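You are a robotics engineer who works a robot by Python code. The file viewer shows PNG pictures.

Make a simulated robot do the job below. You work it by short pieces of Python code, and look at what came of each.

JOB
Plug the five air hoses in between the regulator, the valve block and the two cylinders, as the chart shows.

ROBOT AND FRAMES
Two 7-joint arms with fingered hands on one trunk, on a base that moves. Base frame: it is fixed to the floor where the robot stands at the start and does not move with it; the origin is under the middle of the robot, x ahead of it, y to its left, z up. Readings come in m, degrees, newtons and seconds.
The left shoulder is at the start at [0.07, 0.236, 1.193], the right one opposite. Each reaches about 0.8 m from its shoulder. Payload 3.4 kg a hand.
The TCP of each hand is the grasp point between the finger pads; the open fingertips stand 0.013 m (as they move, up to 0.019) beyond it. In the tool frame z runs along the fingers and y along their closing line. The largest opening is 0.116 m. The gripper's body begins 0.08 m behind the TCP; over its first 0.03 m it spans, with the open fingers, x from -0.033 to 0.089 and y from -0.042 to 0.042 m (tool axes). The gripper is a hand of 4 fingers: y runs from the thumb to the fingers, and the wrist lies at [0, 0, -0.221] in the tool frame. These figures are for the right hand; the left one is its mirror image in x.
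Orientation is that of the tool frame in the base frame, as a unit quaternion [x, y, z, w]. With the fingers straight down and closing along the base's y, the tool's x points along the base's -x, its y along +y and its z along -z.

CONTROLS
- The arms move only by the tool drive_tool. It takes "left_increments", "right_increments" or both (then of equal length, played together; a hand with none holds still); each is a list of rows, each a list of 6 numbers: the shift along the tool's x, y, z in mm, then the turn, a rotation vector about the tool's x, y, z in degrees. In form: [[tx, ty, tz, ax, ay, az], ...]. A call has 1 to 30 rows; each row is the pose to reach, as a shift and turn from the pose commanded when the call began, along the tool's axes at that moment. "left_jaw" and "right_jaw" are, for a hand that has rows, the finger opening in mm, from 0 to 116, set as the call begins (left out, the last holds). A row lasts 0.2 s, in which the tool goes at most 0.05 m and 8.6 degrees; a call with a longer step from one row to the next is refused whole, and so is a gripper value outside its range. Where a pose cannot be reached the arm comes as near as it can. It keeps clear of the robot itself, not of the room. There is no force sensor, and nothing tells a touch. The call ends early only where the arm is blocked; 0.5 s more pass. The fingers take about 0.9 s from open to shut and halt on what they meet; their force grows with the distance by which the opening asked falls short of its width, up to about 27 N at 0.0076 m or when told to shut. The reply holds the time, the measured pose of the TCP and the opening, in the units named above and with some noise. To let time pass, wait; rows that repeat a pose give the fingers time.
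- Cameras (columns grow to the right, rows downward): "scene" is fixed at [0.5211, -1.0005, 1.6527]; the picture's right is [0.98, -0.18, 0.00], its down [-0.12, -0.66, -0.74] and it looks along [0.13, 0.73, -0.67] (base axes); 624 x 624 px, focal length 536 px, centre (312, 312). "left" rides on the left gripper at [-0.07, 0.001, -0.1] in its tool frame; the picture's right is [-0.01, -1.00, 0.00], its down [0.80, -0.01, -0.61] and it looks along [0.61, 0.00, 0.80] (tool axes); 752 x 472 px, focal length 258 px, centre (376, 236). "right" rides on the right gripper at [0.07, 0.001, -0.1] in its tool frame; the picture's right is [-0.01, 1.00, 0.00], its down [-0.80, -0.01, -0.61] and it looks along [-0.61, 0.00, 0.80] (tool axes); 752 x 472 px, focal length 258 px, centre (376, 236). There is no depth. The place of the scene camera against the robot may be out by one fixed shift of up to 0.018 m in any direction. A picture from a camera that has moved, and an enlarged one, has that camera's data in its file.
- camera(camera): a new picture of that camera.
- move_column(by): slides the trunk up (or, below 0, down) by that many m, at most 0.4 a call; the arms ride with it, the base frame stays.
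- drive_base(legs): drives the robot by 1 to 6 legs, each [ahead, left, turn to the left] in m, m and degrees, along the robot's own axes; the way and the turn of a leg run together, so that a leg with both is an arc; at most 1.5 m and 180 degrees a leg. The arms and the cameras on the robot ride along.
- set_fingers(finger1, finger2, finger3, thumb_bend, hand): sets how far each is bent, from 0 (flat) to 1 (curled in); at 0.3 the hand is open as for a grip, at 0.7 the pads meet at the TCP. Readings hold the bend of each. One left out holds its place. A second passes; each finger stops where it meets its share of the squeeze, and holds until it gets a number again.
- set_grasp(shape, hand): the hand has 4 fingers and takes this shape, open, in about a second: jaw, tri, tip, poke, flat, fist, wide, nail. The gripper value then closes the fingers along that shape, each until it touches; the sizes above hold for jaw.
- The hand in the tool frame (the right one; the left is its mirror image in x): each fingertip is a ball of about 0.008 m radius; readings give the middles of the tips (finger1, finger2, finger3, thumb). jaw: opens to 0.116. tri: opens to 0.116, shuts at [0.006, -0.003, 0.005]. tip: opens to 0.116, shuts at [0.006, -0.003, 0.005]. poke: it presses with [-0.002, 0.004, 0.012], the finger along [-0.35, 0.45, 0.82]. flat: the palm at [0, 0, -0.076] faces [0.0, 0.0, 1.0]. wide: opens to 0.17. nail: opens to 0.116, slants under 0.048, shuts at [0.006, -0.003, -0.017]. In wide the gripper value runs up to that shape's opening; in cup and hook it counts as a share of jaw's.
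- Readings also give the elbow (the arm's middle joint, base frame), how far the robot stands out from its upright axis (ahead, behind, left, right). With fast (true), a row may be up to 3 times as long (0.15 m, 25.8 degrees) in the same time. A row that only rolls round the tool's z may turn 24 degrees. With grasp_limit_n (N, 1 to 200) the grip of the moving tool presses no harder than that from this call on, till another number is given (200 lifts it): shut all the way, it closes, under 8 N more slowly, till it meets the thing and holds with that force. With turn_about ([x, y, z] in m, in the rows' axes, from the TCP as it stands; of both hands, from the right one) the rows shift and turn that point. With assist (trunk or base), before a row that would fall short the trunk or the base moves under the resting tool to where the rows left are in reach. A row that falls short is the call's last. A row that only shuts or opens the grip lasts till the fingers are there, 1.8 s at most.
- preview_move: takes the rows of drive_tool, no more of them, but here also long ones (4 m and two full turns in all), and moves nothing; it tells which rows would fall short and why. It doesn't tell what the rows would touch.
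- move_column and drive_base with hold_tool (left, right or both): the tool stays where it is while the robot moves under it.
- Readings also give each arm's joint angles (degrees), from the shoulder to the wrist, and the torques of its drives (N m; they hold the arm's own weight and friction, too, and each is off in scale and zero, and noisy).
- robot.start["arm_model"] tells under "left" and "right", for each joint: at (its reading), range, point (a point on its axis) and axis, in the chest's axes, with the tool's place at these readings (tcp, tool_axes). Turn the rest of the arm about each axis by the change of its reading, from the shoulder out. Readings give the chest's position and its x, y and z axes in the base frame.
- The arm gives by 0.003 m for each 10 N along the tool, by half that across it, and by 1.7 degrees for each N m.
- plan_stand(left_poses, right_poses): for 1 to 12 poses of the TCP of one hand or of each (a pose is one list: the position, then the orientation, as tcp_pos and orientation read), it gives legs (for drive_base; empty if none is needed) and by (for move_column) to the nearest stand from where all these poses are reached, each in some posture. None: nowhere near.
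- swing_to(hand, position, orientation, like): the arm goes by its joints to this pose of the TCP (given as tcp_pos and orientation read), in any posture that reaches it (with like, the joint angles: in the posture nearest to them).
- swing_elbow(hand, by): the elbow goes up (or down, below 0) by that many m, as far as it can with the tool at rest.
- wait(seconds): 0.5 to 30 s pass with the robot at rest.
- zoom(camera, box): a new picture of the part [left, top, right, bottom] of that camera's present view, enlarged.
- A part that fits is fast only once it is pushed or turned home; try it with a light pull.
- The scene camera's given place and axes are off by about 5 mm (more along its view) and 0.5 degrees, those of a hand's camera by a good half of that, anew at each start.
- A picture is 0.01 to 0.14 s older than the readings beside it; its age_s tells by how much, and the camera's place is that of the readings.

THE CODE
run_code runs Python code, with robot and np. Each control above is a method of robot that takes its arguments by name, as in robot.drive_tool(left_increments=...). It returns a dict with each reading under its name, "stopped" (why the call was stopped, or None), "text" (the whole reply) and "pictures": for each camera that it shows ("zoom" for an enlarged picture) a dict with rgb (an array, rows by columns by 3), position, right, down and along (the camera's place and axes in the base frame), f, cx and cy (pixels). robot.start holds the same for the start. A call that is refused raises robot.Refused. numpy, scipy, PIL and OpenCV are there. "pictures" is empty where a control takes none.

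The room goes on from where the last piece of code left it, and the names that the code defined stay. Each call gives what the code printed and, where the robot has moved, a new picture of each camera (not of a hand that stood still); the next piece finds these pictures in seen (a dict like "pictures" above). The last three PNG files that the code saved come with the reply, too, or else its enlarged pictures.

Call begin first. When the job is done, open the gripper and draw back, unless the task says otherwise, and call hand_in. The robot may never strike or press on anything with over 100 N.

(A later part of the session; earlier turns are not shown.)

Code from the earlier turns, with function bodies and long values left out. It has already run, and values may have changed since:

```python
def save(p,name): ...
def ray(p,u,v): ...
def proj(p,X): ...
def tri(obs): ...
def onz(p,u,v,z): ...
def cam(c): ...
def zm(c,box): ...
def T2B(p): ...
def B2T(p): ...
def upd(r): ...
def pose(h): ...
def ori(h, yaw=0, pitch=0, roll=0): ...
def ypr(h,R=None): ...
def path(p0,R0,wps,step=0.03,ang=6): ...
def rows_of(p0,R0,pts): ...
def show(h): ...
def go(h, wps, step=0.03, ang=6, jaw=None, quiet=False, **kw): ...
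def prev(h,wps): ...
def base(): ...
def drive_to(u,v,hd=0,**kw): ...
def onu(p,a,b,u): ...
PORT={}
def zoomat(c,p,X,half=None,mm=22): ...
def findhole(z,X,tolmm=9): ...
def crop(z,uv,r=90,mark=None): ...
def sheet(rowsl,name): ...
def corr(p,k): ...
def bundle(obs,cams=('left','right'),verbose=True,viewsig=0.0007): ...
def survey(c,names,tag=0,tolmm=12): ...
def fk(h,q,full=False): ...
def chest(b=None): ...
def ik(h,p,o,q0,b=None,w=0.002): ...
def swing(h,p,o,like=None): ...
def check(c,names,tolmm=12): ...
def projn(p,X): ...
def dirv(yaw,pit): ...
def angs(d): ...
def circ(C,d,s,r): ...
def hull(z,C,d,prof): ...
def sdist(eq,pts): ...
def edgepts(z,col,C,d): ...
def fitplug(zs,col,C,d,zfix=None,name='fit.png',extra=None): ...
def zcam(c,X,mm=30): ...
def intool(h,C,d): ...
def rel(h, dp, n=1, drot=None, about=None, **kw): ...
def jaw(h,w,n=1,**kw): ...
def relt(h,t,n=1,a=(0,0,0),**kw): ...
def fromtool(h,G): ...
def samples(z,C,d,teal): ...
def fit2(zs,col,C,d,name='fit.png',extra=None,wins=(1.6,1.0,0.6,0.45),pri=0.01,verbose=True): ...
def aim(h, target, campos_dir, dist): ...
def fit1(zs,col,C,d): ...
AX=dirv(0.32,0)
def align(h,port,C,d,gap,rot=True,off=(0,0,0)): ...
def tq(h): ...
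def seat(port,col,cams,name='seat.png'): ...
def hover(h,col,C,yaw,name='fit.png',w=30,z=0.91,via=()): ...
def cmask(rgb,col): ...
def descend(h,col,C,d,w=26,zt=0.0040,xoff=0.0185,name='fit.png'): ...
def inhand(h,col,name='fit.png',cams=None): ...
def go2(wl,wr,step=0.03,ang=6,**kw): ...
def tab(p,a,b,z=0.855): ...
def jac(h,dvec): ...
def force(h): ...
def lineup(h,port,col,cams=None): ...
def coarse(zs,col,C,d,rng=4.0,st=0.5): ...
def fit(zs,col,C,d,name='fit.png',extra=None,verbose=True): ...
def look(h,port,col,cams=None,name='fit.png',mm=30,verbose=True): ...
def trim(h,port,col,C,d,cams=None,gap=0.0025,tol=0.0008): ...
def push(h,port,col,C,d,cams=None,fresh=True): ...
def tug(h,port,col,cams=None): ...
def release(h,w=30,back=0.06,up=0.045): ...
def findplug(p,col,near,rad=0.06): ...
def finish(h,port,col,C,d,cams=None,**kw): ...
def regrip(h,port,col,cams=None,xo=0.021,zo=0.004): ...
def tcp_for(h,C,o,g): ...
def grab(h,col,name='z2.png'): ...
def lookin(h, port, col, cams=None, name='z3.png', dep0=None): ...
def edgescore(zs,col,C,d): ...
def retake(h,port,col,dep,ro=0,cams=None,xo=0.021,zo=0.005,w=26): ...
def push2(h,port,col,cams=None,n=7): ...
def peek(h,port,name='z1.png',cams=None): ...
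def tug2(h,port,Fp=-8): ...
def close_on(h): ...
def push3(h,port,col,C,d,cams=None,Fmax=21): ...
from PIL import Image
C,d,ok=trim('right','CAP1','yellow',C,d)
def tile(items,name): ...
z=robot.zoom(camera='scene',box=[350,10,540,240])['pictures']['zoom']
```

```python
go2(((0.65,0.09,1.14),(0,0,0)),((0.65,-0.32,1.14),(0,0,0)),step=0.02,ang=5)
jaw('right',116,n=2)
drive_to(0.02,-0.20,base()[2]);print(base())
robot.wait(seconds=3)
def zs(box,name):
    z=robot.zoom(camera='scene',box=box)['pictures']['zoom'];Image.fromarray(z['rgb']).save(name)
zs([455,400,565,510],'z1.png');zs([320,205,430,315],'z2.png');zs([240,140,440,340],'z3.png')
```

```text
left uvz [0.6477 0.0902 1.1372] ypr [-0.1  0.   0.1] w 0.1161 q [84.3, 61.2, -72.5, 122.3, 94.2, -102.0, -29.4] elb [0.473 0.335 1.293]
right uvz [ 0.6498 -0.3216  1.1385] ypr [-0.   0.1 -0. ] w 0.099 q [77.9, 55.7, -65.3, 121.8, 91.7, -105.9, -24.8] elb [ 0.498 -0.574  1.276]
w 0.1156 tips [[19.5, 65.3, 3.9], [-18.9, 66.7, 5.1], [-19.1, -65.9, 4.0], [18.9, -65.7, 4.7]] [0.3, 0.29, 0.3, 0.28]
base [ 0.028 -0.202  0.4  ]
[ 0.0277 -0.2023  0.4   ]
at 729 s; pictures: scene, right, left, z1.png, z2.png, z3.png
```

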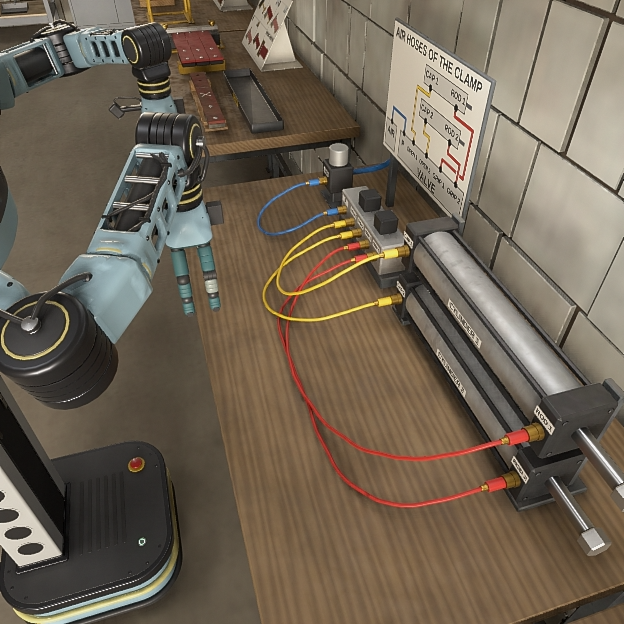

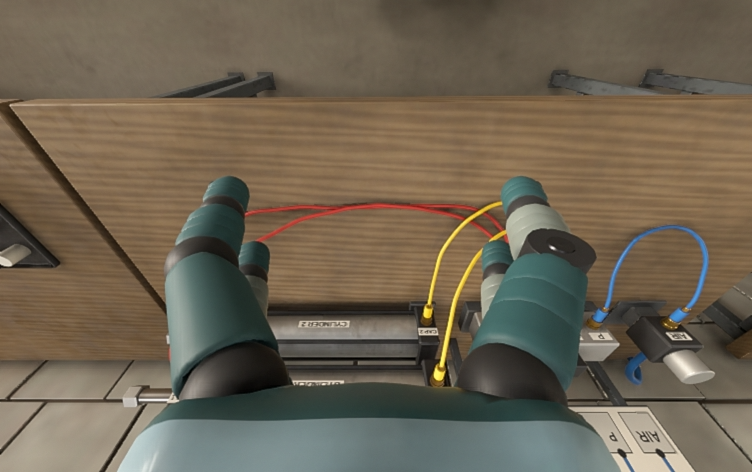

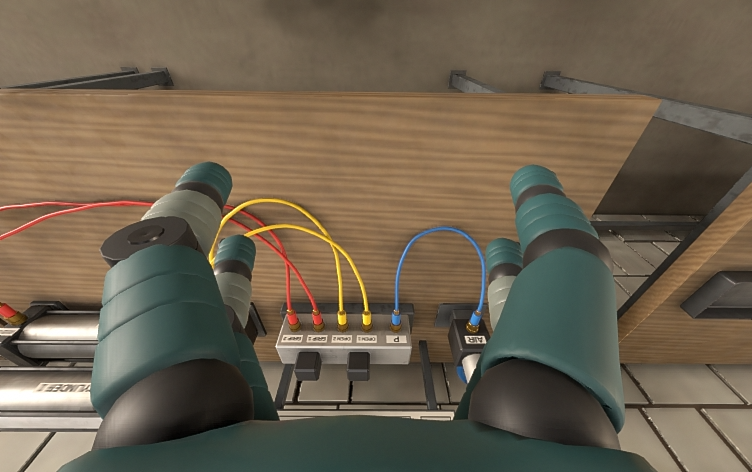

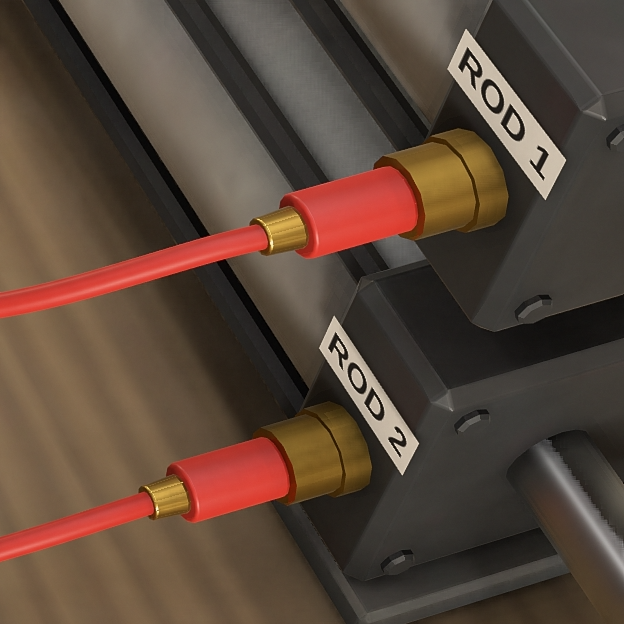

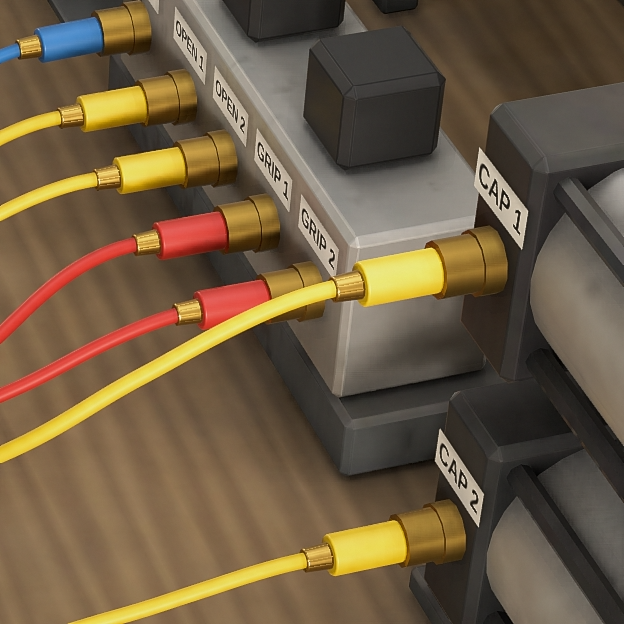

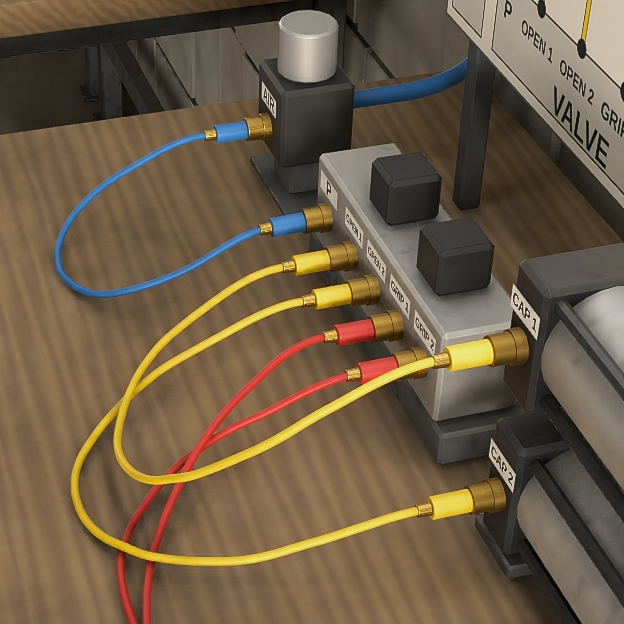

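Request:
hand_in()

```text
Handed in.
```

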